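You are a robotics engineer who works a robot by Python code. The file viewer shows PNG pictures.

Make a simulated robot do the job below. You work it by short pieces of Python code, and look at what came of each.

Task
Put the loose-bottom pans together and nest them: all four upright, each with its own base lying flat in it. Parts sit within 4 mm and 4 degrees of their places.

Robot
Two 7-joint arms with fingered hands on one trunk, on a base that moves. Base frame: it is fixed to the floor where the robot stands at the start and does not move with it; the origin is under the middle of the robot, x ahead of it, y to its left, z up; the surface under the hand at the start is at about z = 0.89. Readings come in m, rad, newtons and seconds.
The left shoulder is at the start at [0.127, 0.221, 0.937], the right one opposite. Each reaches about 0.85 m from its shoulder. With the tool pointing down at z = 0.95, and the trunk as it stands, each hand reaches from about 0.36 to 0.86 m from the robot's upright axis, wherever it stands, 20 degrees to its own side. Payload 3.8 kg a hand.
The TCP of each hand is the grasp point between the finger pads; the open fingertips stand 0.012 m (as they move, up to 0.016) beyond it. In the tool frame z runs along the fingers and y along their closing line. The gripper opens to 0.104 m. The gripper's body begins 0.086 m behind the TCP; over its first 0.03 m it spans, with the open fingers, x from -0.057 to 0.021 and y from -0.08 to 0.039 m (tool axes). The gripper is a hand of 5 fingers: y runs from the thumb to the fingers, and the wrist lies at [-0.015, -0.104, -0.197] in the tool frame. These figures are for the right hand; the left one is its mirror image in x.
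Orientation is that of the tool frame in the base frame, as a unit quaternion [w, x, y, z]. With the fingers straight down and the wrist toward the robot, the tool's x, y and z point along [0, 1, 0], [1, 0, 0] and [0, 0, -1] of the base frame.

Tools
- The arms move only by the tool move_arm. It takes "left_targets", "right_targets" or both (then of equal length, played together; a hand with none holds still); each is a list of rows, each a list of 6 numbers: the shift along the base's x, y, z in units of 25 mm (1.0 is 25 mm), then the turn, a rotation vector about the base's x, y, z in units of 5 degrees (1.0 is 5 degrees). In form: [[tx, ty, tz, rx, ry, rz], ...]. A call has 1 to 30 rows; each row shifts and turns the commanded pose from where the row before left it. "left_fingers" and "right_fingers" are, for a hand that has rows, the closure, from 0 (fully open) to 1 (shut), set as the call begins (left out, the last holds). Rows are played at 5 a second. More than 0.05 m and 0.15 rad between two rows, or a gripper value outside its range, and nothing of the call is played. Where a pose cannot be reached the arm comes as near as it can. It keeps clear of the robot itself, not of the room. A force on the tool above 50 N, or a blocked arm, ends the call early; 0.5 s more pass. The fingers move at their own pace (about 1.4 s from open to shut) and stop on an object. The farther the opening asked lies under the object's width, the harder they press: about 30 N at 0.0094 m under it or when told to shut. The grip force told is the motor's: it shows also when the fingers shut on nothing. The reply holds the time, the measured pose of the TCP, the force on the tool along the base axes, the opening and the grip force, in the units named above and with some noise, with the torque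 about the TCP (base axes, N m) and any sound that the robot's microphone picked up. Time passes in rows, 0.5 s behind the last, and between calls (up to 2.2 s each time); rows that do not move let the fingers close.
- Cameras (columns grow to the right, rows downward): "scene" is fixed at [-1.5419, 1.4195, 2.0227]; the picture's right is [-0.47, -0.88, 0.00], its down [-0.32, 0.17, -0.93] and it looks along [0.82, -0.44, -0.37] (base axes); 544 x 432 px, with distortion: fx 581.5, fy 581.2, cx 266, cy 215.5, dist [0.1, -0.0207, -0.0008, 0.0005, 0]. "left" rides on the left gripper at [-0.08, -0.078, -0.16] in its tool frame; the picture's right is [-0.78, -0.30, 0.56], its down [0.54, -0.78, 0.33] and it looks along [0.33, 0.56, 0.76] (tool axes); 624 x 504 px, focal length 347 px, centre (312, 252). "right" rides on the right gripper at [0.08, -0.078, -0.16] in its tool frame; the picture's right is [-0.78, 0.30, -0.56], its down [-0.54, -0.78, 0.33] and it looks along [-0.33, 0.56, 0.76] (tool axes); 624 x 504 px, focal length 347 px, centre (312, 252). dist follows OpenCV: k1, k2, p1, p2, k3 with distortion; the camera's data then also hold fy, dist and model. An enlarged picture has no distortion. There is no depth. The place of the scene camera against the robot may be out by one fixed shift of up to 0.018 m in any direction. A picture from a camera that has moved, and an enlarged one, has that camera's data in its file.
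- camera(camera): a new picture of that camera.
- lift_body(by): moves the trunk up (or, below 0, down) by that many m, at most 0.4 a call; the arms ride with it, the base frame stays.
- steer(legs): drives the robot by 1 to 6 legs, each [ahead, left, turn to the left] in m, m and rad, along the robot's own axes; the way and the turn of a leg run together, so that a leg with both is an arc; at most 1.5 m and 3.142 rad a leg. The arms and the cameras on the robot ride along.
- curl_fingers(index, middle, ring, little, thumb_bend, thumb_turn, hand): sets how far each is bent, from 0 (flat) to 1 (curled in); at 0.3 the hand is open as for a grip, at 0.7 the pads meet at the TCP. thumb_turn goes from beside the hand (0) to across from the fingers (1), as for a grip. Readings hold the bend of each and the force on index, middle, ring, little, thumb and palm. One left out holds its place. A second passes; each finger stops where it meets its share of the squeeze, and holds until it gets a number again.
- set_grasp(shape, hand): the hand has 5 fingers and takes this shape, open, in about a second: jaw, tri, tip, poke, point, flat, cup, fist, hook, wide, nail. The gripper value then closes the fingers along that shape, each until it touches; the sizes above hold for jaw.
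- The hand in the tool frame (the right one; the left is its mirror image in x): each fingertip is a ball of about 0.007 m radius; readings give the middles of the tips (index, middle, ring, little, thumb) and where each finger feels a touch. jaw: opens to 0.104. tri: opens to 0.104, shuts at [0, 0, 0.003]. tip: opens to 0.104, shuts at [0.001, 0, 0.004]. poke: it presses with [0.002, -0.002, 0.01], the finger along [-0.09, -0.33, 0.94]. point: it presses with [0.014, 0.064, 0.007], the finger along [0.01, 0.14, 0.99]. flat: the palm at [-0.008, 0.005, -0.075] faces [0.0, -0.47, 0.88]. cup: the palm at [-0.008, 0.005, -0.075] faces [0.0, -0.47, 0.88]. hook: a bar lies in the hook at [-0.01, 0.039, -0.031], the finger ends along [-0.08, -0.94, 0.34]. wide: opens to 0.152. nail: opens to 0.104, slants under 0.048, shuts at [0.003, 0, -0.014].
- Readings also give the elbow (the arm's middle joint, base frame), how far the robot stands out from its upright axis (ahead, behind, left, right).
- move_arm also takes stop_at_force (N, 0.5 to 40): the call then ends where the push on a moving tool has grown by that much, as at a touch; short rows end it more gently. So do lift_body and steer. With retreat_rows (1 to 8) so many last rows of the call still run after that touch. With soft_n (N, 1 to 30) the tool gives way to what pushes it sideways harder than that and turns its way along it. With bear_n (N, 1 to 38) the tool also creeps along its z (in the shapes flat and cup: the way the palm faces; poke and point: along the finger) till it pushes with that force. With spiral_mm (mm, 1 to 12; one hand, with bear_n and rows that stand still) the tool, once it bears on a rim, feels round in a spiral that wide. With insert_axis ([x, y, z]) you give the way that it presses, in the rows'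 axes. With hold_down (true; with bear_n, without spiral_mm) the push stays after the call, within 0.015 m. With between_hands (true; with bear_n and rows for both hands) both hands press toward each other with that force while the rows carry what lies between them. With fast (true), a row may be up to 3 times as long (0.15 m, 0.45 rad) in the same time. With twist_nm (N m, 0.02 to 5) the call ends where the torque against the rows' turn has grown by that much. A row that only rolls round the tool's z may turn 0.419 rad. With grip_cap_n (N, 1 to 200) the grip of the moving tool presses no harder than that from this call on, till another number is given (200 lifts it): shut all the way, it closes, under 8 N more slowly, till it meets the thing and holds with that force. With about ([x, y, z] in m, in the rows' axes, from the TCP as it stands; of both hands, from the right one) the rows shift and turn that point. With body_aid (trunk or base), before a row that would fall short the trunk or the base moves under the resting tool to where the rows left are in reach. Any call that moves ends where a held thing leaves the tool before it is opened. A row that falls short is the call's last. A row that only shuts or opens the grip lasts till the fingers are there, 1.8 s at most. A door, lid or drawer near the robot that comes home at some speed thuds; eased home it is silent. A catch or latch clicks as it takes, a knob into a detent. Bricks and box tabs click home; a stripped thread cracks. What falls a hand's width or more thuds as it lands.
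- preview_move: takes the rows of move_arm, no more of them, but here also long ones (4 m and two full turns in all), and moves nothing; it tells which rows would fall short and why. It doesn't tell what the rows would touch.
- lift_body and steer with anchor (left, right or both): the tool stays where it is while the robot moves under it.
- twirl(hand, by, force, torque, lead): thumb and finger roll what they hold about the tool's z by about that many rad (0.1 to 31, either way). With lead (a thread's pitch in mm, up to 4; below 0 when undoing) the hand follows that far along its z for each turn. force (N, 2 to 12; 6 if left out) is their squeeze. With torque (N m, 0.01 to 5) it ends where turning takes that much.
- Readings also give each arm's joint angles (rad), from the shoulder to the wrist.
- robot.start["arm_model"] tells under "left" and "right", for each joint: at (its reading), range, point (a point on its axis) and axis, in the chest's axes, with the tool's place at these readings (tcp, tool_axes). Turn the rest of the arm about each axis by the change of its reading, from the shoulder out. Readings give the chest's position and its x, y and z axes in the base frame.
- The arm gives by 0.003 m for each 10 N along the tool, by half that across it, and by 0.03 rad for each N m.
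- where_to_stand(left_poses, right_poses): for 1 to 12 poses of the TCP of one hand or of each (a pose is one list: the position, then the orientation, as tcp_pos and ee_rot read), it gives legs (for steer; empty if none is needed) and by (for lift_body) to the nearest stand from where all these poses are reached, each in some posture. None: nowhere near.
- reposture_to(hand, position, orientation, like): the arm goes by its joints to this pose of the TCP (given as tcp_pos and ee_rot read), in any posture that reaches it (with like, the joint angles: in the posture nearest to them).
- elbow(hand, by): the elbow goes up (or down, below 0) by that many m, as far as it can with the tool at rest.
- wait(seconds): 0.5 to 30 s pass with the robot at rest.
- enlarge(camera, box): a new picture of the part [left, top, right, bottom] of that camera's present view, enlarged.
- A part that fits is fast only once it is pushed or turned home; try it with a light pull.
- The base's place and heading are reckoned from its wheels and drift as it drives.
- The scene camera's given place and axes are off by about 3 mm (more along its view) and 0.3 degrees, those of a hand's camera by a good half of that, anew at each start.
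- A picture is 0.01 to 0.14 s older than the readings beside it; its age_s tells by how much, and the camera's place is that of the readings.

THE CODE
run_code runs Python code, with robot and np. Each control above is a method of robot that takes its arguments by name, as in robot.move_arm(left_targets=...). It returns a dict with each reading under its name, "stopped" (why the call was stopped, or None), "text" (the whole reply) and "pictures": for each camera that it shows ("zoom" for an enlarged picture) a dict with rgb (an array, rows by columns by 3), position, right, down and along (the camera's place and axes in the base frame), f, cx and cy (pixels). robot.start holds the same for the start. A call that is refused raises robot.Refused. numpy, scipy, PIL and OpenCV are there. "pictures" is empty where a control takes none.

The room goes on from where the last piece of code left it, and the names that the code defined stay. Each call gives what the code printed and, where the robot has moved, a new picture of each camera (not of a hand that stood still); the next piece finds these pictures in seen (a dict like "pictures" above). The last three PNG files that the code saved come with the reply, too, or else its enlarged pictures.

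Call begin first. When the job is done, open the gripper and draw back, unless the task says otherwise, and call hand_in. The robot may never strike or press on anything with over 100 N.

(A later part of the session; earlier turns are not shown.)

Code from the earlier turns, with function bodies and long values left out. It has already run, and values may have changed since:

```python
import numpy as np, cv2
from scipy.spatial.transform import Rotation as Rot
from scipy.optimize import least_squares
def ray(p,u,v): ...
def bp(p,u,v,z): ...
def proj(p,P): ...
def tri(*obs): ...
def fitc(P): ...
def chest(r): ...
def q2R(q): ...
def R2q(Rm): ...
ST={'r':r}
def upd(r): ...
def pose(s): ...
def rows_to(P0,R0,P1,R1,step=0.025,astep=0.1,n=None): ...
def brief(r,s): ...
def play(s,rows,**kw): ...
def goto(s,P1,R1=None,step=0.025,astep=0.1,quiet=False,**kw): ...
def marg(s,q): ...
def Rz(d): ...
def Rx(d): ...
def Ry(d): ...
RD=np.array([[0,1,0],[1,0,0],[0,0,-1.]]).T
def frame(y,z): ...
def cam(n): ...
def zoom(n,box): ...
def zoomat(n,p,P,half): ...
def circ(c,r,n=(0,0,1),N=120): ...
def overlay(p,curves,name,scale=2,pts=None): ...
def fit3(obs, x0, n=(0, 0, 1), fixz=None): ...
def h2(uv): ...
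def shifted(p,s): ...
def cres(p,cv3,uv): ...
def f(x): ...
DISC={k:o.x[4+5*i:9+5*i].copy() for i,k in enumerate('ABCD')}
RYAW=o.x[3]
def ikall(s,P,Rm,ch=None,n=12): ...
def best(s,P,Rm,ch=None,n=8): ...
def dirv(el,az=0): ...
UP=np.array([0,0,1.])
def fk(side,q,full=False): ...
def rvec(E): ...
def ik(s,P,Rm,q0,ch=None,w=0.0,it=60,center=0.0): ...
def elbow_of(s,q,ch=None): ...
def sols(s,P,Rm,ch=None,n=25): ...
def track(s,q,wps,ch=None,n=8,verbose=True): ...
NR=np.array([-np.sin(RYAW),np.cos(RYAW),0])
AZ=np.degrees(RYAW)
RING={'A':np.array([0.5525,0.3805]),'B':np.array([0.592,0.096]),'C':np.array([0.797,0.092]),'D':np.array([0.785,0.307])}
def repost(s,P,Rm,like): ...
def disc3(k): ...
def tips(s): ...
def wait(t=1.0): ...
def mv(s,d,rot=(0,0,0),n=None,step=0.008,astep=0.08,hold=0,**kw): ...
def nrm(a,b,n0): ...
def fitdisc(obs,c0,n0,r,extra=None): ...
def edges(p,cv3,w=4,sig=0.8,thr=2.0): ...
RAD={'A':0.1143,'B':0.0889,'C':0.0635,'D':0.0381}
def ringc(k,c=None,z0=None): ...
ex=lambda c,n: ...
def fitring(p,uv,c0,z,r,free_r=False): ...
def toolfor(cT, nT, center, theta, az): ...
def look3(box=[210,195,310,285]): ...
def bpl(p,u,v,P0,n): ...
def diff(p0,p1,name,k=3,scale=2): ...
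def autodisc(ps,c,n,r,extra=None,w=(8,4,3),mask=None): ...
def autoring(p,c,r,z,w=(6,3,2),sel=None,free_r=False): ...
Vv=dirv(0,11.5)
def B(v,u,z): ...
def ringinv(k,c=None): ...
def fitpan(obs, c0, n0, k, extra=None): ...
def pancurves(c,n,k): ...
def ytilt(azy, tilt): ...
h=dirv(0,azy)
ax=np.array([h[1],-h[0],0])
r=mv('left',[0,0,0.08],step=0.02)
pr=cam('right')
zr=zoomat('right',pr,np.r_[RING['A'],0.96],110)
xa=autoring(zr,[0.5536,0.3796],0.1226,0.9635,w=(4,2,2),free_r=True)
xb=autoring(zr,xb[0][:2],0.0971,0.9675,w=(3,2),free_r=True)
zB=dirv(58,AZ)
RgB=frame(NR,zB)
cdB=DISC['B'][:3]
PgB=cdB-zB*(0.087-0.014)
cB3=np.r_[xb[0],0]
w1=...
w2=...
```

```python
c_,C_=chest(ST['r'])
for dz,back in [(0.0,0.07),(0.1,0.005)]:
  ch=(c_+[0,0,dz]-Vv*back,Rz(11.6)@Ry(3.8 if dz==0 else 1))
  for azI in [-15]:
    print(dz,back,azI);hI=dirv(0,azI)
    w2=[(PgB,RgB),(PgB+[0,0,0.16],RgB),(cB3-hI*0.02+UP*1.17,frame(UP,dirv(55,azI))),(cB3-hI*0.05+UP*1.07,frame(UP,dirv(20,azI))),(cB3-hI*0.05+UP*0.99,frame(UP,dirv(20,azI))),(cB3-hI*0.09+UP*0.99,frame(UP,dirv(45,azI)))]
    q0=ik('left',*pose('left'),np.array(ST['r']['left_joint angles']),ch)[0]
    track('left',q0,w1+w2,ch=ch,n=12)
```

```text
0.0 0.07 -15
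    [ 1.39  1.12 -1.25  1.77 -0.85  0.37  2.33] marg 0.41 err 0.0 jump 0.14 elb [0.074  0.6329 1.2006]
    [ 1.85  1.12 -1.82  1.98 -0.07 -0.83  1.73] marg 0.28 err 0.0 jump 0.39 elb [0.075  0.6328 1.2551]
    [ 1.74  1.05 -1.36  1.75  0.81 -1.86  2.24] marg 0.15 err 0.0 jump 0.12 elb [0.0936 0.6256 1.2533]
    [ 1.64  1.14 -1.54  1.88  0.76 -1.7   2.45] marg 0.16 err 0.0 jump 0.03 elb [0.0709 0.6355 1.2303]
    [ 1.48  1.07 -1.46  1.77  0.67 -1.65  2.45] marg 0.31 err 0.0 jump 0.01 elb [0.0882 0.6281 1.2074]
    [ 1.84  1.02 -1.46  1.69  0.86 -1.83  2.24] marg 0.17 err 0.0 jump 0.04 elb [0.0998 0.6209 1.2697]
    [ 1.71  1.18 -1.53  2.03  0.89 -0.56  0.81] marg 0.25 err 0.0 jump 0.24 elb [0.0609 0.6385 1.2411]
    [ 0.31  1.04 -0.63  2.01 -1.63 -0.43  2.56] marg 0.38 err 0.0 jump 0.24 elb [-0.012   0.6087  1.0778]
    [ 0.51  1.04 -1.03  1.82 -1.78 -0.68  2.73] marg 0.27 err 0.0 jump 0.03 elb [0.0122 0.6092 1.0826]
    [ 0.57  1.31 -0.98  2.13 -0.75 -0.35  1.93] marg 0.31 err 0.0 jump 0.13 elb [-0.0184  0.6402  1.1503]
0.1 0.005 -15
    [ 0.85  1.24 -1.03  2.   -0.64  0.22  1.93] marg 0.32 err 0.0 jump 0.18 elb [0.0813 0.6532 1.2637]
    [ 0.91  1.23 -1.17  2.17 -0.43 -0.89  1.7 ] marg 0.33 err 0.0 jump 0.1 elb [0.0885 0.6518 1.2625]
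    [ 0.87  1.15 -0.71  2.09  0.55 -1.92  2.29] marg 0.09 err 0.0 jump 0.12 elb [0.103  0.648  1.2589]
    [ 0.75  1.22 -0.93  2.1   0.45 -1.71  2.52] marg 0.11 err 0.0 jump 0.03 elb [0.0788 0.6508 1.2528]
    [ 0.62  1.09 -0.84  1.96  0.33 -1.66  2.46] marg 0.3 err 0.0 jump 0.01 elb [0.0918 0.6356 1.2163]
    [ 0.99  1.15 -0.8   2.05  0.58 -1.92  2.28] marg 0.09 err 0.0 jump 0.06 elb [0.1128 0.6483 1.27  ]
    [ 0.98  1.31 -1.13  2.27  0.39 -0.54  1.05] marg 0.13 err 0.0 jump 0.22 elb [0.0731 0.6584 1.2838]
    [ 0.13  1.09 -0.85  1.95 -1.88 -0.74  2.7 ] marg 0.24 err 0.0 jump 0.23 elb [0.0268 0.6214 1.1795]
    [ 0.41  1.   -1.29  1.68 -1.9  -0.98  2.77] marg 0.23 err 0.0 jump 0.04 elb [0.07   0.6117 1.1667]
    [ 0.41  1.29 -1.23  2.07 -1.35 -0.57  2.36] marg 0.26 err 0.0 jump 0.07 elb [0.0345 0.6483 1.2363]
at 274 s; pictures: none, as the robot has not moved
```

```python
r=upd(robot.lift_body(by=0.09));print(r['chest position'],r['chest axes'],r['right_tcp_pos'],r['left_tcp_pos'])
zB=dirv(48,AZ);RgB=frame(NR,zB);PgB=cdB-zB*(0.087-0.014)
w1=[(B(0.60,0.26,1.19),frame(UP,dirv(45,-40))),(B(0.66,0.36,1.2),frame(UP,dirv(35,10))),(PgB+[0,0,0.10]-zB*0.03,RgB),(PgB-zB*0.045,RgB)]
azI=-12;hI=dirv(0,azI)
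w2=[(PgB,RgB),(PgB+[0,0,0.16],RgB),(cB3-hI*0.02+UP*1.17,frame(UP,dirv(55,azI))),(cB3-hI*0.05+UP*1.07,frame(UP,dirv(20,azI))),(cB3-hI*0.05+UP*0.99,frame(UP,dirv(20,azI))),(cB3-hI*0.09+UP*0.99,frame(UP,dirv(45,azI)))]
q,worst=track('left',np.array(ST['r']['left_joint angles']),w1+w2,n=12)
r=upd(robot.set_grasp(shape='tri',hand='left'))
for a in w1[:3]: r=goto('left',*a,f=0.55,astep=0.08)
pl=cam('left');overlay(pl,[disc3(k) for k in 'BCD'],'a.png')
```

```text
[0.0377, 0.1438, 1.3211] [[0.9794, 0.2014, -0.0134], [-0.2014, 0.9795, 0.0001], [0.0132, 0.0026, 0.9999]] [0.5361, 0.1277, 1.3091] [0.6156, 0.3123, 1.1528]
    [ 0.98  1.25 -1.09  1.99 -0.76  0.24  2.12] marg 0.25 err 0.0 jump 0.2 elb [0.0798 0.6525 1.2657]
    [ 1.26  1.24 -1.51  2.15 -0.39 -0.91  1.79] marg 0.35 err 0.0 jump 0.22 elb [0.0929 0.6529 1.2833]
    [ 0.97  1.35 -1.    2.23  0.51 -1.71  2.6 ] marg 0.24 err 0.0 jump 0.11 elb [0.0559 0.6582 1.2822]
    [ 0.64  1.31 -0.94  2.2   0.3  -1.61  2.71] marg 0.28 err 0.0 jump 0.03 elb [0.0474 0.6528 1.2505]
    [ 0.34  1.05 -0.6   2.04  0.1  -1.58  2.53] marg 0.3 err 0.0 jump 0.03 elb [0.0546 0.6236 1.1778]
    [ 0.52  0.95 -0.3   2.16  0.22 -1.9   2.15] marg 0.1 err 0.0 jump 0.05 elb [0.0935 0.6183 1.18  ]
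    [ 0.65  1.19 -0.74  2.27  0.47 -0.68  0.87] marg 0.13 err 0.0 jump 0.22 elb [0.0707 0.6451 1.2314]
    [-0.31  0.18  0.02  1.99 -0.83  0.41  1.08] marg 0.23 err 0.0 jump 0.17 elb [-0.0418  0.4079  1.0395]
    [-0.28  0.16 -0.    1.72 -0.55  0.58  0.74] marg 0.55 err 0.0 jump 0.03 elb [-0.0315  0.4024  1.0363]
    [-0.39  0.75 -0.2   2.11 -0.44 -0.1   1.03] marg 0.4 err 0.0 jump 0.06 elb [-0.0639  0.5478  1.1093]
left t 279.7 pos [0.5364, 0.3731, 1.1904] q [0.346, 0.838, 0.392, 0.159] F [0.5, 0.0, 0.3] T [-0.02, -0.01, 0.01] w 0.0453 gf 0.1 ff [0.0, 0.0, 0.0, 0.0, 0.1, 0.0] J [0.86, 1.218, -0.942, 1.986, -0.935, 0.279, 2.264] stopped None
   >> ["left joints allow a turn about the tool's z of: [6.283, 0.0]"]
   err mm [ 0.2808 -1.3012  0.4   ] deg [-0.0442  0.3731  0.0253]
left t 282.7 pos [0.5745, 0.4845, 1.1991] q [0.299, 0.571, 0.677, 0.355] F [0.0, -0.3, 0.5] T [0.02, 0.0, -0.02] w 0.0453 gf 0.0 ff [0.0, 0.1, 0.0, 0.0, 0.0, 0.0] J [1.599, 1.203, -1.937, 2.124, -0.45, -0.963, 1.967] stopped None
   >> ["left joints allow a turn about the tool's z of: [5.411, -2.094]"]
   err mm [-0.4778  0.1443 -0.9   ] deg [ 0.0859 -0.3051 -0.2735]
left t 287.4 pos [0.4525, 0.6184, 1.1587] q [0.355, -0.106, 0.928, 0.039] F [0.2, 0.3, -0.8] T [-0.02, -0.01, 0.02] w 0.0453 gf 0.1 ff [0.0, 0.0, 0.1, 0.1, 0.0, 0.0] J [1.531, 1.37, -1.611, 2.224, 0.586, -1.655, 2.697] stopped None
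   >> ["left joints allow a turn about the tool's z of: [6.283, -0.524]"]
   err mm [ 0.4851 -0.5363  0.3285] deg [-0.1943  0.11    0.0875]
at 287 s; pictures: scene, right, left, a.png
```

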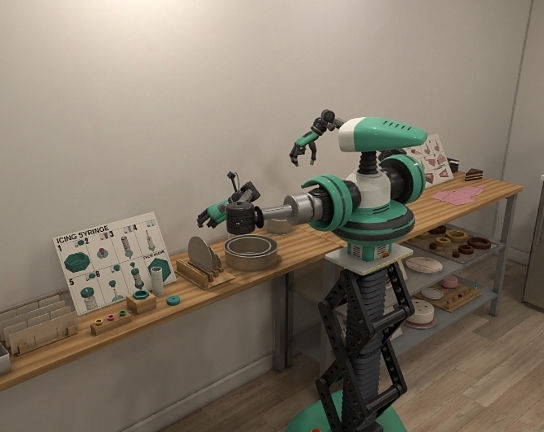

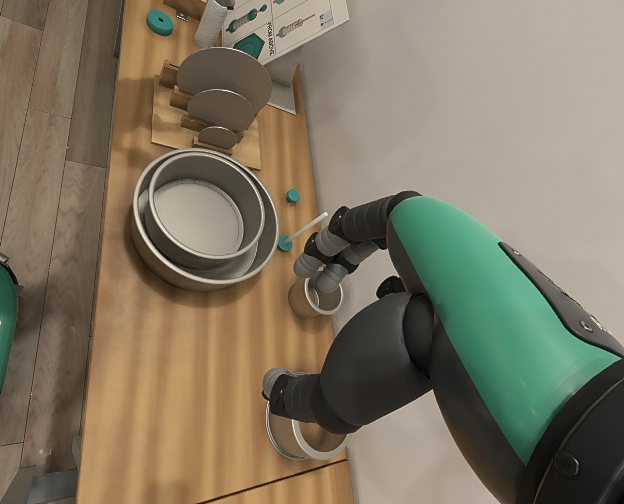

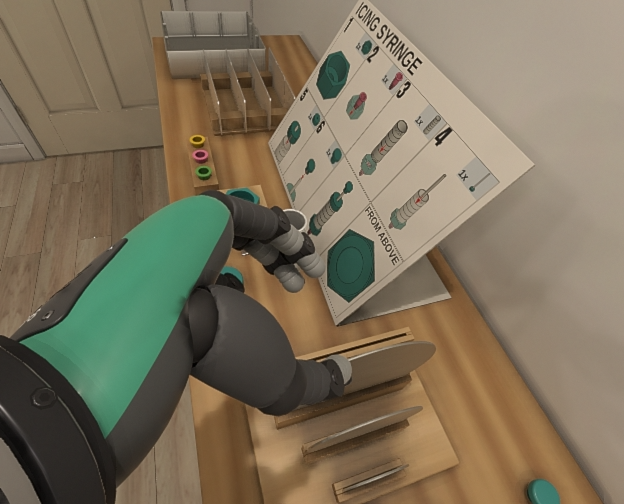

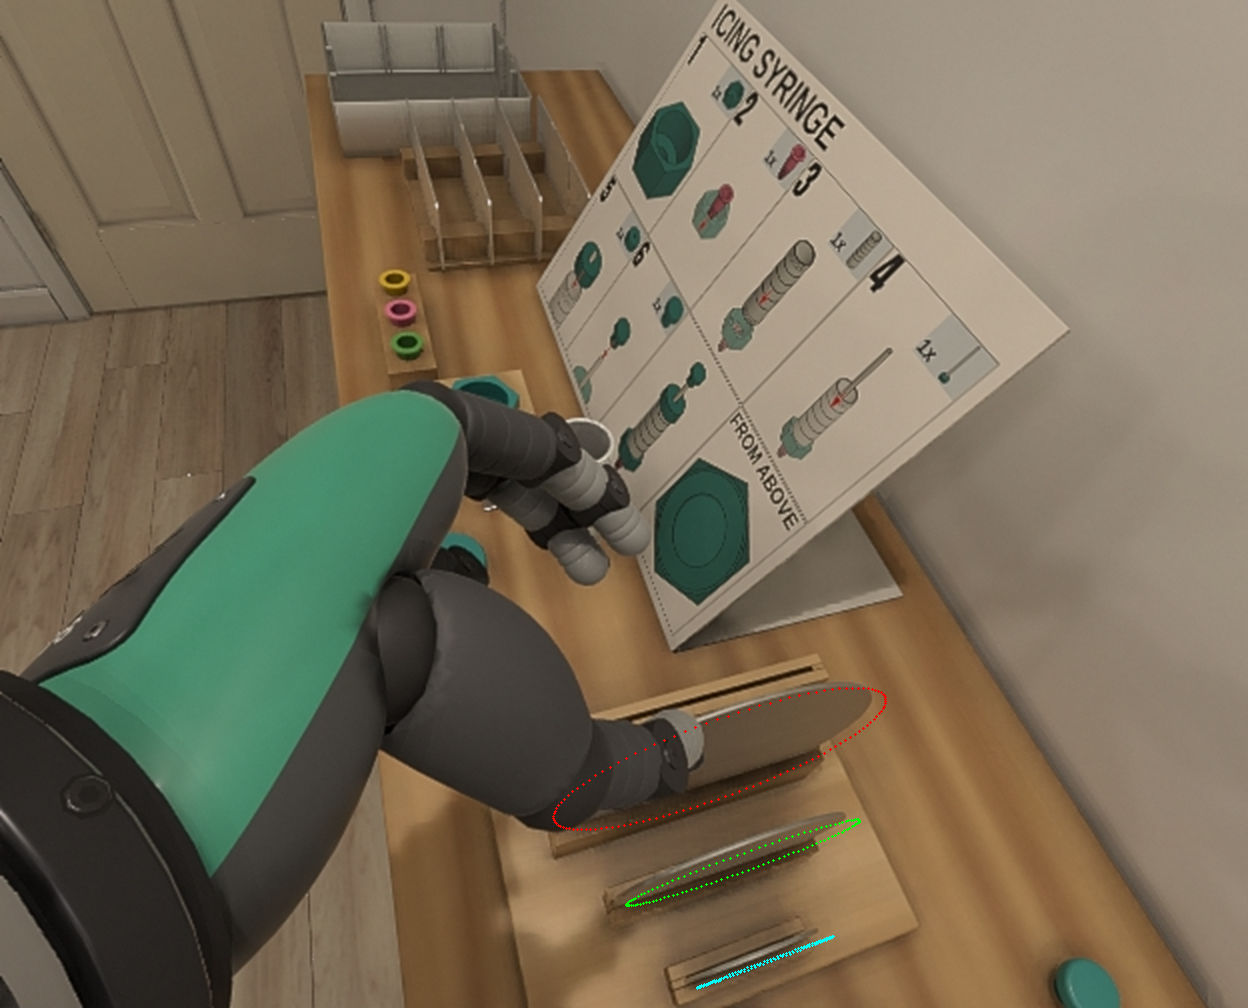

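```python
pl0=pl
r=goto('left',PgB-zB*0.05,RgB,step=0.015)
pl=cam('left');overlay(pl,[disc3(k) for k in 'BCD'],'a.png')
```

```text
left t 289.1 pos [0.438, 0.6166, 1.0737] q [0.356, -0.106, 0.927, 0.039] F [-0.2, -0.8, -0.3] T [0.02, -0.01, -0.02] w 0.0453 gf 0.1 ff [0.0, 0.0, 0.0, 0.0, 0.1, 0.1] J [1.36, 1.353, -1.724, 2.197, 0.396, -1.553, 2.875] stopped None
   >> ["left joints allow a turn about the tool's z of: [1.92, -0.175]"]
   err mm [-0.9691  0.6472  0.4656] deg [-0.1778 -0.0371  0.0949]
at 289 s; pictures: scene, left, a.png
```

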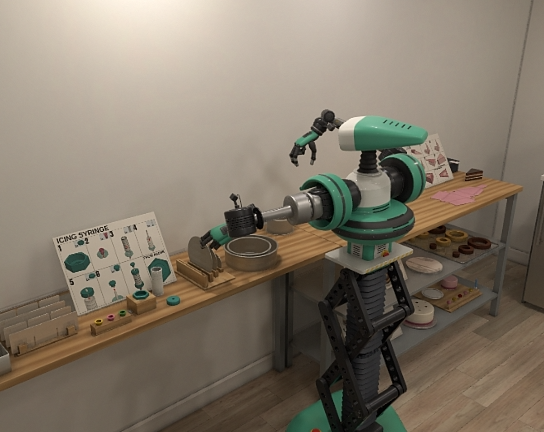

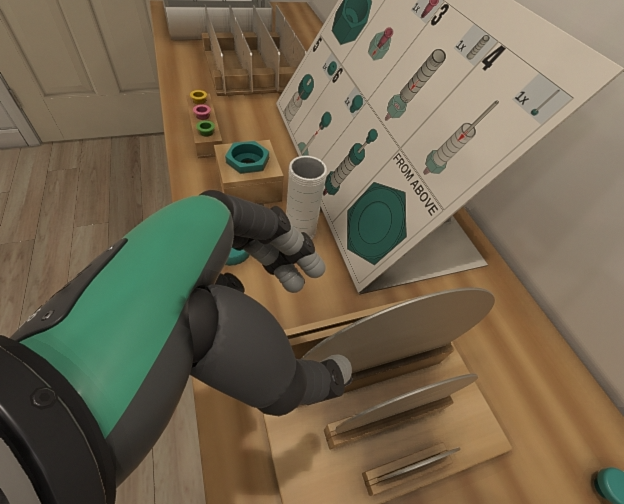

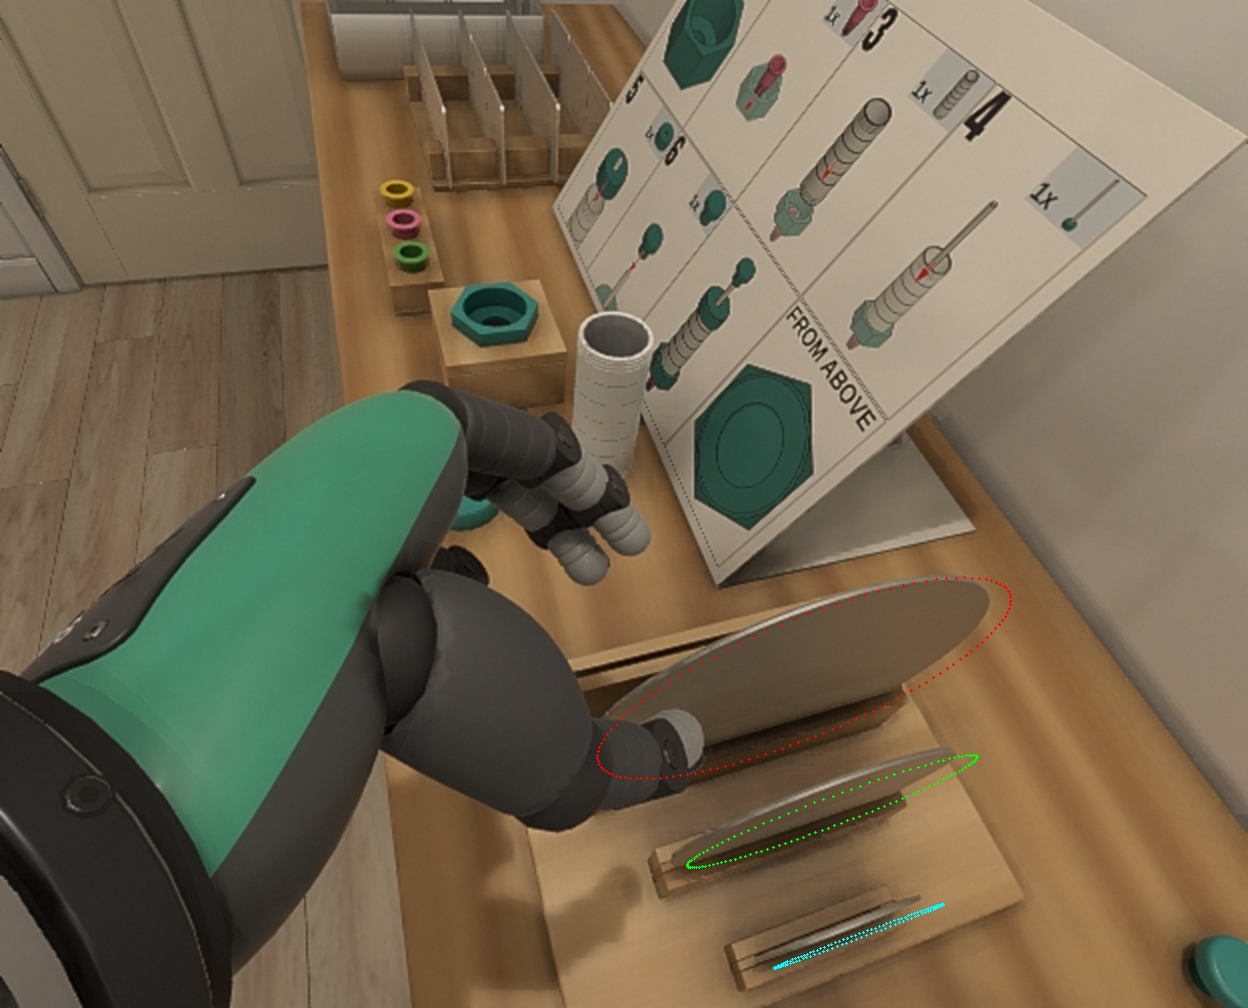

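```python
ob={'B':[(pl,h2([(989,600),(975,581),(930,576),(850,590),(750,630),(660,680),(615,706),(960,641),(910,680)])),(pl0,h2([(872,698),(860,685),(820,683),(760,694),(700,714),(845,730)]))],
'C':[(pl,h2([(954,752),(940,748),(850,772),(750,812),(690,843),(671,861)])),(pl0,h2([(846,817),(780,829),(700,860),(615,902)]))],
'D':[(pl,h2([(919,899),(840,920),(755,963)])),(pl0,h2([(815,931),(750,952),(683,986)]))]}
def f(x):
    e=[]
    for k in ob:
        for p,uv in ob[k]: e+=cres(p,circ(DISC[k][:3]+x[:3],DISC[k][3],[-np.sin(RYAW+x[3]),np.cos(RYAW+x[3]),DISC[k][4]*0.3],720),uv)
    return np.array(e+[x[2]*500,x[3]*100])
o=least_squares(f,[-0.006,0.002,0,0],x_scale=0.01,loss='soft_l1');print(o.x,np.round(o.fun,1))
DSH=o.x[:3].copy();DSH[2]=0
cdB=DISC['B'][:3]+DSH;PgB=cdB-zB*(0.087-0.014)+NR*0.001
r=goto('left',PgB,RgB,step=0.008,stop_at_force=5)
r=play('left',[[0]*6]*8,f=1.0);brief(r,'left');print(r['left_fingertips'])
```

```text
[-0.0054  0.0027 -0.0036  0.0064] [ 0.4 -0.5 -0.6 -0.3 -1.5 -2.1 -0.1 -0.3  0.4  1.2  0.6  0.7  0.9  0.5  0.8 -0.6  0.1  0.3  0.4  0.4  0.1  1.4 -0.8 -1.7 -0.1 -0.1 -4.5 -1.2 -0.7
 -2.9 -2.  -1.8  0.6]
left t 291.6 pos [0.4667, 0.6279, 1.0361] q [0.357, -0.105, 0.927, 0.043] F [0.5, 0.4, 0.6] T [0.03, 0.0, 0.0] w 0.0453 gf 0.1 ff [0.0, 0.0, 0.0, 0.1, 0.0, 0.1] J [1.297, 1.246, -1.738, 2.032, 0.349, -1.478, 2.913] stopped None
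   >> ["left joints allow a turn about the tool's z of: [2.094, -0.175]"]
   err mm [0.7704 0.7741 0.0228] deg [ 0.3004 -0.0908  0.1472]
left t 295.0 pos [0.4668, 0.628, 1.0358] q [0.357, -0.106, 0.927, 0.043] F [-0.3, 0.3, -0.7] T [0.04, -0.02, 0.07] w 0.0001 gf 30.0 ff [17.5, 11.5, 0.1, 0.1, 29.3, 0.0] J [1.297, 1.244, -1.738, 2.03, 0.351, -1.48, 2.915] stopped None
   >> ["left joints allow a turn about the tool's z of: [2.094, -0.175]"]
[[-0.0092, 0.0024, 0.004], [0.0094, 0.0037, 0.0026], [0.0253, -0.0041, -0.0658], [0.0374, -0.0056, -0.0703], [-0.0011, -0.0064, 0.0023]]
at 295 s; pictures: scene, left
```

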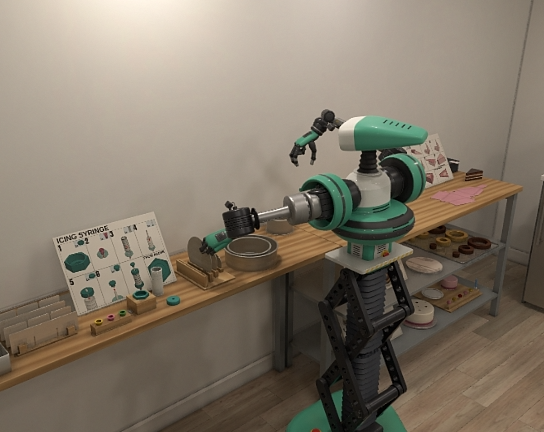

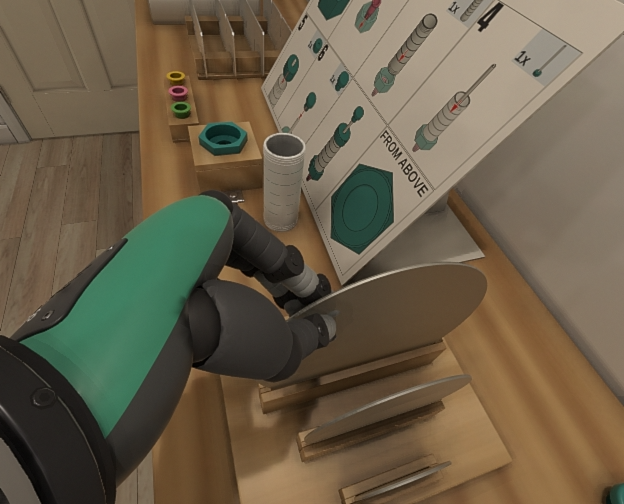

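```python
r=mv('left',[0,0,0.06],step=0.006,hold=3)
r=mv('left',[0,0,0.11],step=0.015)
pl=cam('left');overlay(pl,[],'a.png',scale=1)
r=goto('left',cB3-hI*0.025+UP*1.18,frame(UP,dirv(55,azI)),step=0.012,astep=0.05)
r=goto('left',cB3-hI*0.06+UP*1.11,frame(UP,dirv(22,azI)),step=0.01,astep=0.04)
wr=(B(0.58,0.05,1.22),Rz(75)@RD)
track('right',np.array(ST['r']['right_joint angles']),[wr])
r=goto('right',*wr)
pl=cam('left');pr=cam('right');zr=zoomat('right',pr,np.r_[cB3[:2],1.0],120)
overlay(pl,[],'b.png');overlay(zr,[],'c.png')
```

```text
left t 297.7 pos [0.4672, 0.6269, 1.0967] q [0.357, -0.105, 0.927, 0.042] F [0.5, -0.3, -1.6] T [0.01, 0.08, 0.01] w 0.0001 gf 30.1 ff [16.3, 12.7, 0.1, 0.0, 29.0, 0.0] J [1.414, 1.304, -1.695, 2.112, 0.454, -1.545, 2.805] stopped None
   >> ["left joints allow a turn about the tool's z of: [1.92, -0.349]"]
left t 299.8 pos [0.4666, 0.6272, 1.2051] q [0.357, -0.105, 0.927, 0.042] F [0.4, 0.1, -1.3] T [0.01, 0.05, 0.0] w 0.0001 gf 29.7 ff [16.4, 13.0, 0.0, 0.0, 29.5, 0.0] J [1.491, 1.34, -1.435, 2.166, 0.641, -1.7, 2.581] stopped None
   >> ["left joints allow a turn about the tool's z of: [1.92, -0.698]"]
left t 308.7 pos [0.5232, 0.3978, 1.1815] q [0.231, 0.741, 0.601, 0.191] F [-0.2, 0.2, -1.2] T [-0.02, 0.04, 0.0] w 0.0001 gf 29.6 ff [17.0, 13.2, 0.0, 0.0, 30.5, 0.0] J [1.461, 1.311, -1.607, 2.274, 0.305, -0.59, 1.257] stopped None
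   >> ["left joints allow a turn about the tool's z of: [0.349, -2.094]"]
   err mm [2.7437 0.9759 1.5   ] deg [0.3274 0.0535 0.1862]
left t 312.3 pos [0.4848, 0.4033, 1.111] q [0.437, 0.644, 0.52, 0.352] F [-0.3, 0.1, -0.5] T [0.0, 0.08, 0.0] w 0.0001 gf 30.1 ff [18.0, 13.3, 0.0, 0.0, 32.3, 0.1] J [0.873, 1.295, -1.611, 2.147, -1.443, -0.934, 2.478] stopped None
   >> ["left joints allow a turn about the tool's z of: [1.222, -3.316]"]
   err mm [-1.4211 -0.801   1.    ] deg [-0.1181 -0.2491 -0.2042]
    [ 1.62  0.82 -1.35  1.71 -1.38  1.18  2.92] marg 0.03 err 0.0 jump 0.07 elb [ 0.3748 -0.2102  1.3377]
right t 313.9 pos [0.5593, 0.1651, 1.2189] q [0.0, 0.133, 0.991, 0.0] F [0.3, -0.3, 0.1] T [-0.01, 0.01, -0.01] w 0.0522 gf 0.0 ff [0.0, 0.1, 0.0, 0.0, 0.1, 0.0] J [1.415, 0.763, -1.086, 1.705, -1.522, 1.314, 2.944] stopped None
   >> ["right joints allow a turn about the tool's z of: [0.0, -1.571]"]
   err mm [ 0.9121  0.4704 -1.1   ] deg [ 0.      0.     -0.2877]
at 314 s; pictures: scene, right, left, a.png, b.png, c.png
```

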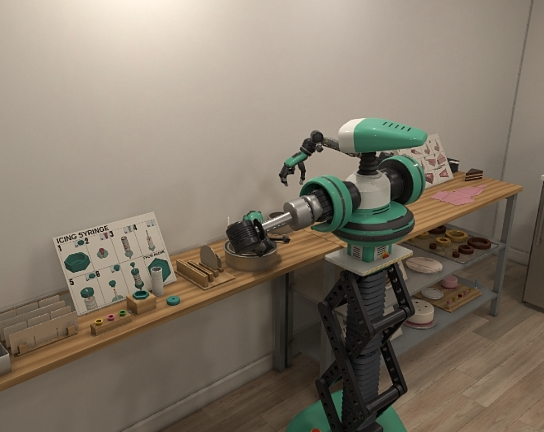

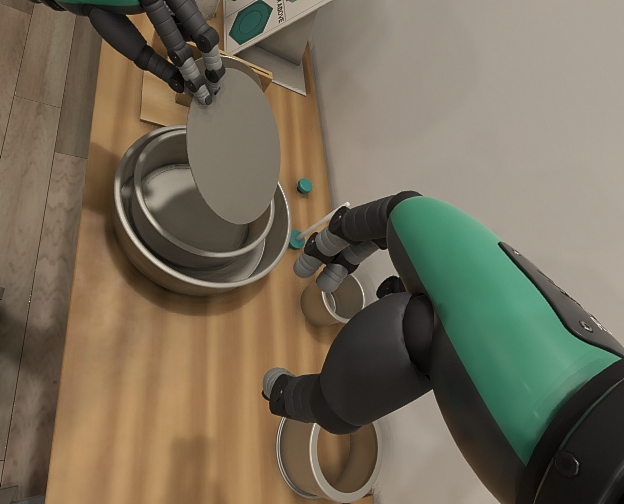

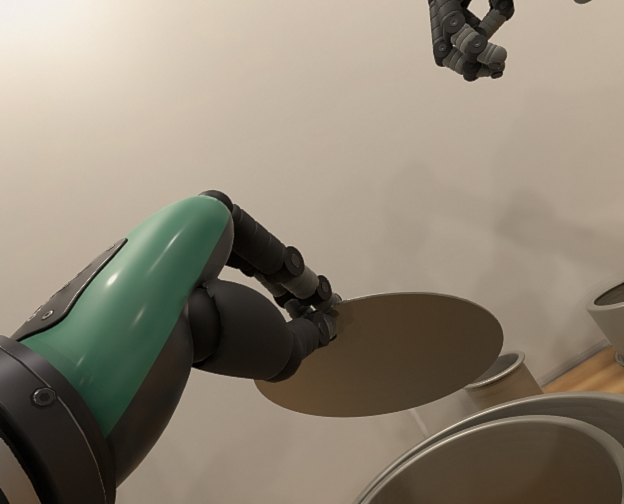

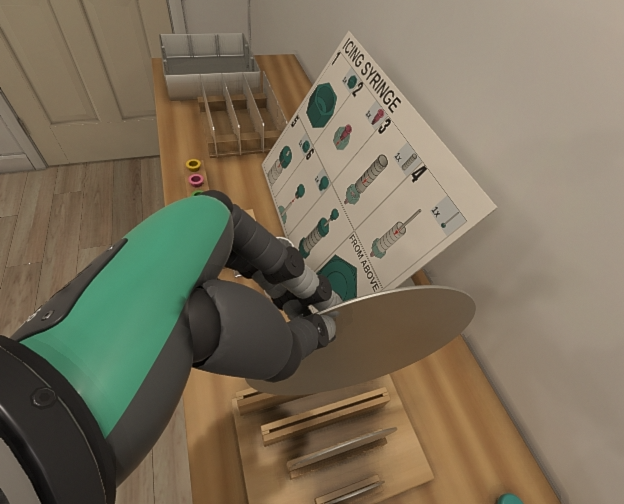

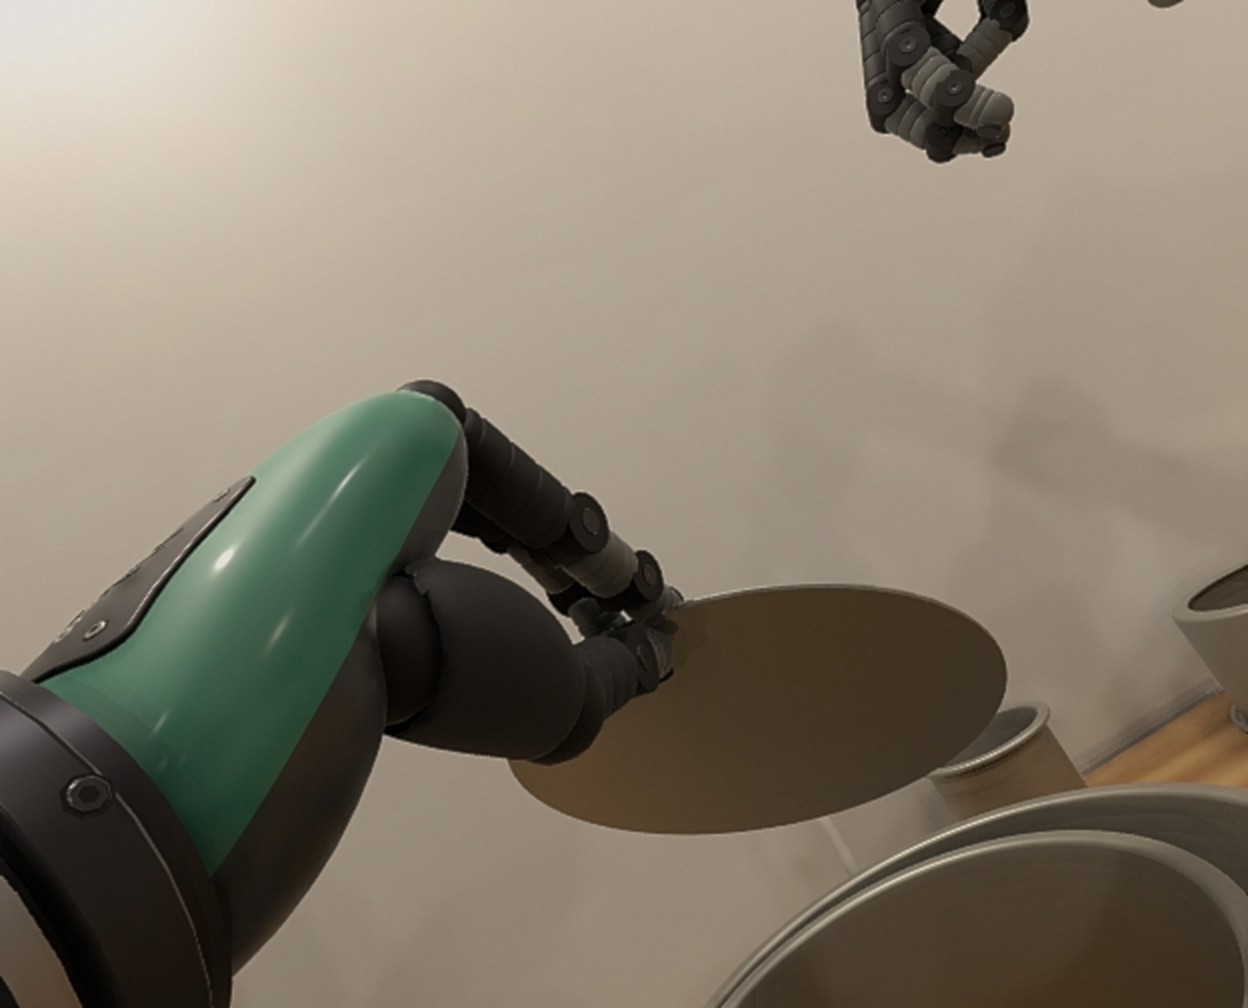

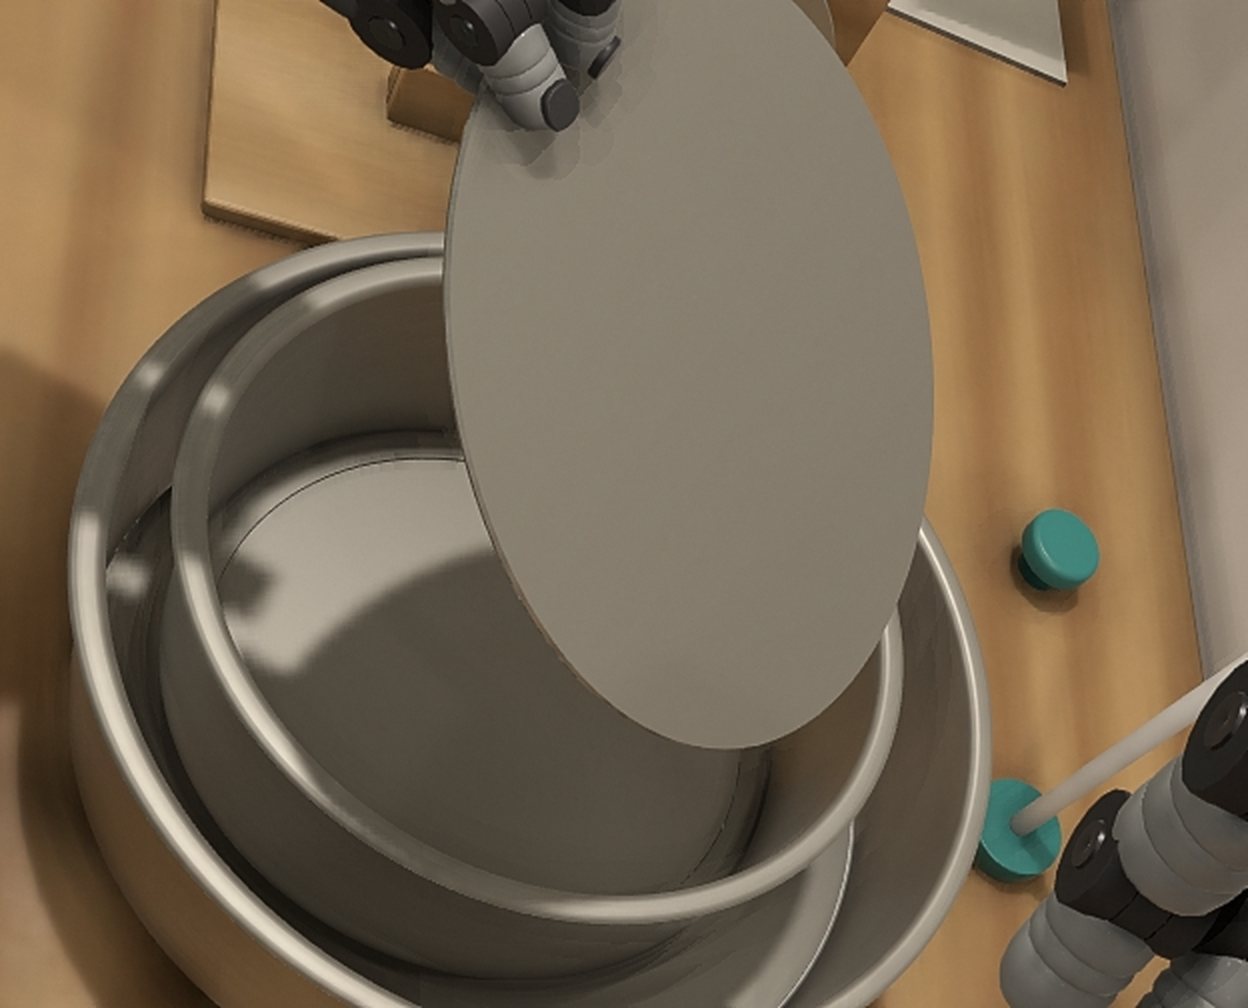

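```python
P,Rm=pose('left');print(ST['r']['left_fingertips']);pinch=P+Rm@[0,-0.002,0.003]
ul=h2([(1006,675),(985,628),(920,594),(830,585),(740,591),(690,602),(510,765),(550,808),(690,835),(820,816),(920,778),(985,730)])
ur=h2([(478,100),(450,200),(444,300),(466,460),(520,600),(610,705),(725,749),(830,705),(895,600),(934,400),(910,215),(860,90),(800,5)])
res={}
for name,obs in [('L',[(pl,ul)]),('R',[(zr,ur)])]:
    c,n,e=fitdisc(obs,P+Rm@[0.005,-0.02,0.075],Rm@[0,0.96,0.28],0.087,extra=lambda c,n:[((pinch-c)@n)*1000]);res[name]=(c,n)
    print(name,c,n,np.abs(e).max().round(1),'tool',Rm.T@(c-P),Rm.T@n,'tilt',np.degrees(np.arccos(abs(n[2]))).round(1),'depth',[round(0.087-np.linalg.norm((t-c)-n*((t-c)@n)),4) for t in tips('left')[[0,1,4]]])
xb=autoring(zr,cB3[:2],0.0971,0.9675,w=(6,3,2),free_r=True);print('B',xb)
print('B L',fitring(pl,h2([(725,1000),(800,930),(900,868),(1000,838),(1090,831),(1180,850),(1235,900)]),cB3[:2],0.9675,0.0971))
```

```text
[[-0.0087, 0.0024, 0.0037], [0.0088, 0.0045, 0.0031], [0.0249, -0.0043, -0.0655], [0.037, -0.0053, -0.072], [-0.0007, -0.0066, 0.0025]]
L [0.551  0.4014 1.0627] [ 0.573  -0.1976  0.7953] 0.9 tool [ 0.0125 -0.0208  0.0786] [-0.0733  0.9626  0.2609] tilt 37.3 depth [np.float64(0.0059), np.float64(0.0074), np.float64(0.0086)]
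R [0.5469 0.3946 1.0622] [ 0.577  -0.2067  0.7902] 0.5 tool [ 0.005  -0.0222  0.0764] [-0.0813  0.9599  0.2682] tilt 37.8 depth [np.float64(0.0092), np.float64(0.0091), np.float64(0.0114)]
B (array([0.5446, 0.3891]), np.float64(0.09680839618897659), np.float64(0.163376766110959), 75)
B L (array([0.5594, 0.3961, 0.0971]), np.float64(0.8))
at 314 s; pictures: none, as the robot has not moved
```

```python
def align(s,c,n,ctgt,theta):
    # move the held disc (now at c,n) to centre ctgt and tilt theta, keeping its slope direction
    P,Rm=pose(s);hd=np.r_[n[:2]/np.linalg.norm(n[:2]),0];th=np.degrees(np.arccos(n[2]))
    ax=np.cross(UP,hd);dR=Rot.from_rotvec(ax*np.radians(theta-th)).as_matrix()
    return np.array(ctgt)+dR@(P-c),dR@Rm
def measure(k,cring,zrim,cT,nT,half=100,save='b.png',s='left',fitr=True):
    P,Rm=pose(s);pr=cam('right');zr=zoomat('right',pr,np.r_[cring[:2],zrim],half);pinch=P+Rm@[0,-0.002,0.003]
    rd=RAD[k]-0.0019
    c,n,m=autodisc([zr],P+Rm@cT,Rm@nT,rd,extra=lambda c,n:[((pinch-c)@n)*700])
    x=autoring(zr,cring,RAD[k]+0.008,zrim,w=(6,3,2)) if fitr else (np.array(cring[:2]),)
    hd=n[:2]/np.linalg.norm(n[:2]);d=c[:2]-x[0];cv=circ(c,rd,n,360);low=cv[cv[:,2].argmin()]
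    print('disc',c,n,'res',round(m,2),'tilt',np.degrees(np.arccos(n[2])).round(1),'ring',x,'along',round(d@hd,4),'lat',round(d@[-hd[1],hd[0]],4),'low z',low[2].round(4),'radial',np.hypot(*(low[:2]-x[0])).round(4),'tool',Rm.T@(c-P),Rm.T@n)
    if save: overlay(zr,[circ(c,rd,n),circ(np.r_[x[0],zrim],RAD[k]+0.008),circ(np.r_[x[0],zrim-0.0725],RAD[k]-0.011),low[None]],save)
    return c,n,x[0],zr
c,n=res['R'];cT=Rm.T@(c-P);nT=Rm.T@n;cb=xb[0];hd=n[:2]/np.linalg.norm(n[:2])
P1,R1=align('left',c,n,np.r_[cb+hd*0.004,1.03],34.5)
r=goto('left',P1,R1,step=0.006,astep=0.02)
r=mv('left',[0,0,-0.035],step=0.004,stop_at_force=3,hold=2)
c,n,cb,zr=measure('B',cb,0.9675,cT,nT)
```

```text
left t 315.7 pos [0.4825, 0.3969, 1.0747] q [0.454, 0.631, 0.512, 0.365] F [0.3, -0.2, -2.2] T [-0.02, 0.08, 0.06] w 0.0001 gf 30.5 ff [16.7, 14.2, 0.1, 0.1, 32.0, 0.1] J [0.803, 1.19, -1.641, 2.016, -1.562, -1.051, 2.538] stopped None
   >> ["left joints allow a turn about the tool's z of: [1.745, -3.665]"]
   err mm [-1.0836 -0.1791 -0.8876] deg [ 0.2761 -0.0154  0.1538]
left t 318.1 pos [0.4835, 0.3966, 1.0388] q [0.454, 0.631, 0.512, 0.365] F [0.8, 0.5, -1.6] T [0.02, 0.09, 0.04] w 0.0001 gf 29.8 ff [16.8, 14.2, 0.0, 0.0, 32.0, 0.0] J [0.757, 1.119, -1.656, 1.904, -1.616, -1.1, 2.583] stopped None
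   >> ["left joints allow a turn about the tool's z of: [1.92, -3.665]"]
disc [0.5493 0.3914 0.9925] [ 0.5295 -0.1413  0.8364] res 0.15 tilt 33.2 ring (array([0.5447, 0.3897]), 0.09690000000000001, np.float64(0.291043567949631), 79) along 0.004 lat 0.0028 low z 0.9448 radial 0.0768 tool [ 0.0089 -0.0228  0.0768] [-0.0311  0.9678  0.2499]
at 318 s; pictures: scene, left, b.png
```

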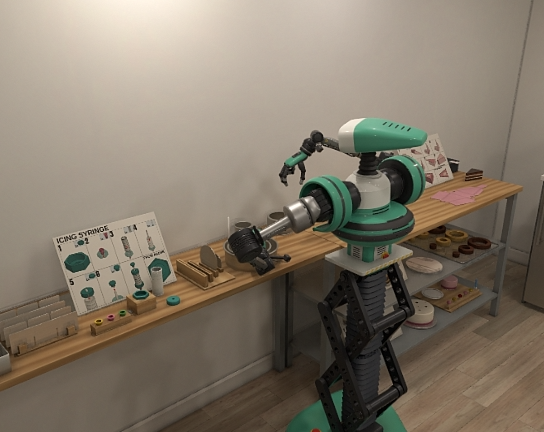

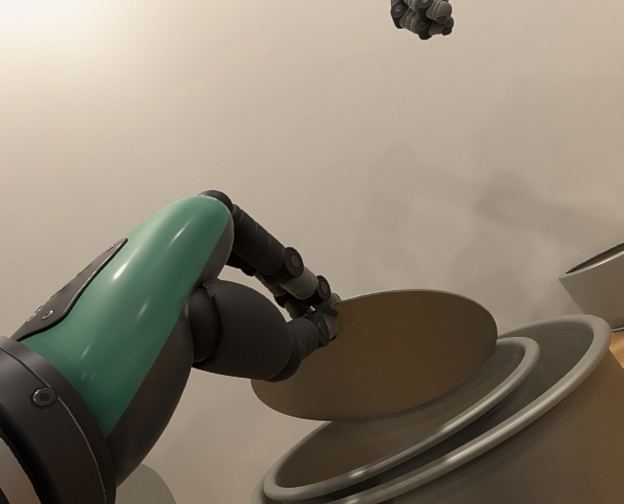

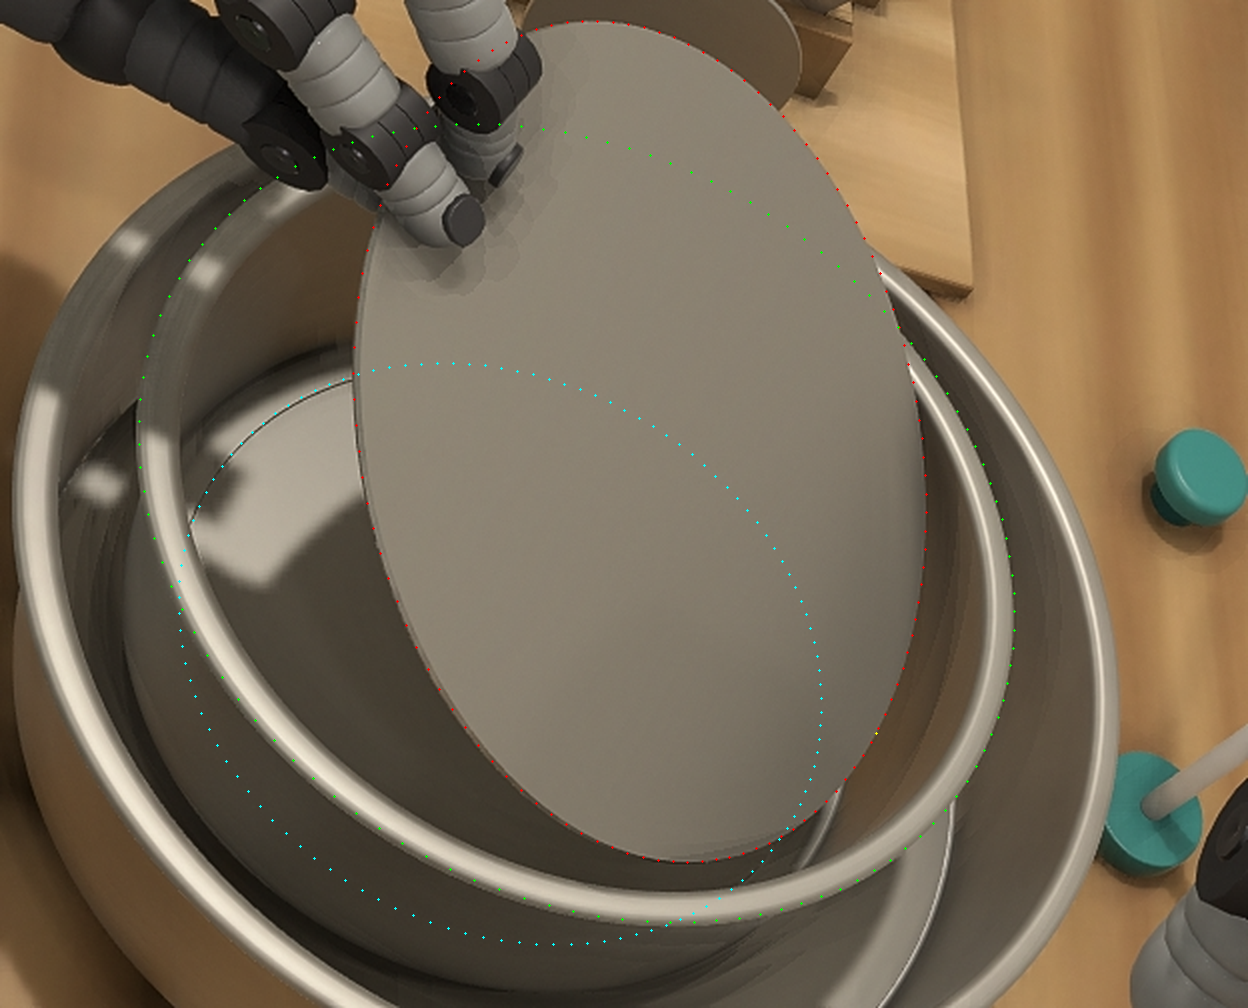

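```python
P,Rm=pose('left');cT=Rm.T@(c-P);nT=Rm.T@n
hd3=np.r_[n[:2]/np.linalg.norm(n[:2]),0];lat3=np.cross(UP,hd3)
r=mv('left',-lat3*0.0025+hd3*0.002,n=2)
r=mv('left',[0,0,-0.038],step=0.003,stop_at_force=3,hold=3)
c,n,cb,zr=measure('B',cb,0.9675,cT,nT)
```

```text
left t 319.0 pos [0.4844, 0.3956, 1.0404] q [0.453, 0.632, 0.512, 0.365] F [-0.1, -0.4, -1.7] T [0.02, 0.07, 0.0] w 0.0001 gf 30.2 ff [16.8, 14.2, 0.0, 0.1, 31.9, 0.0] J [0.757, 1.115, -1.655, 1.908, -1.611, -1.098, 2.573] stopped None
   >> ["left joints allow a turn about the tool's z of: [1.92, -3.665]"]
left t 322.4 pos [0.4843, 0.3942, 1.0017] q [0.454, 0.632, 0.512, 0.364] F [-0.2, -0.2, -1.3] T [0.01, 0.08, 0.0] w 0.0001 gf 30.5 ff [16.3, 14.0, 0.0, 0.1, 31.4, 0.0] J [0.737, 1.028, -1.702, 1.768, -1.651, -1.164, 2.625] stopped None
   >> ["left joints allow a turn about the tool's z of: [2.094, -3.491]"]
disc [0.5504 0.3888 0.9553] [ 0.5288 -0.1561  0.8342] res 0.18 tilt 33.5 ring (array([0.5445, 0.3899]), 0.09690000000000001, np.float64(0.3588905788285592), 82) along 0.006 lat 0.0007 low z 0.9074 radial 0.0785 tool [ 0.0089 -0.0226  0.0772] [-0.0451  0.9669  0.2511]
at 322 s; pictures: scene, left, b.png
```

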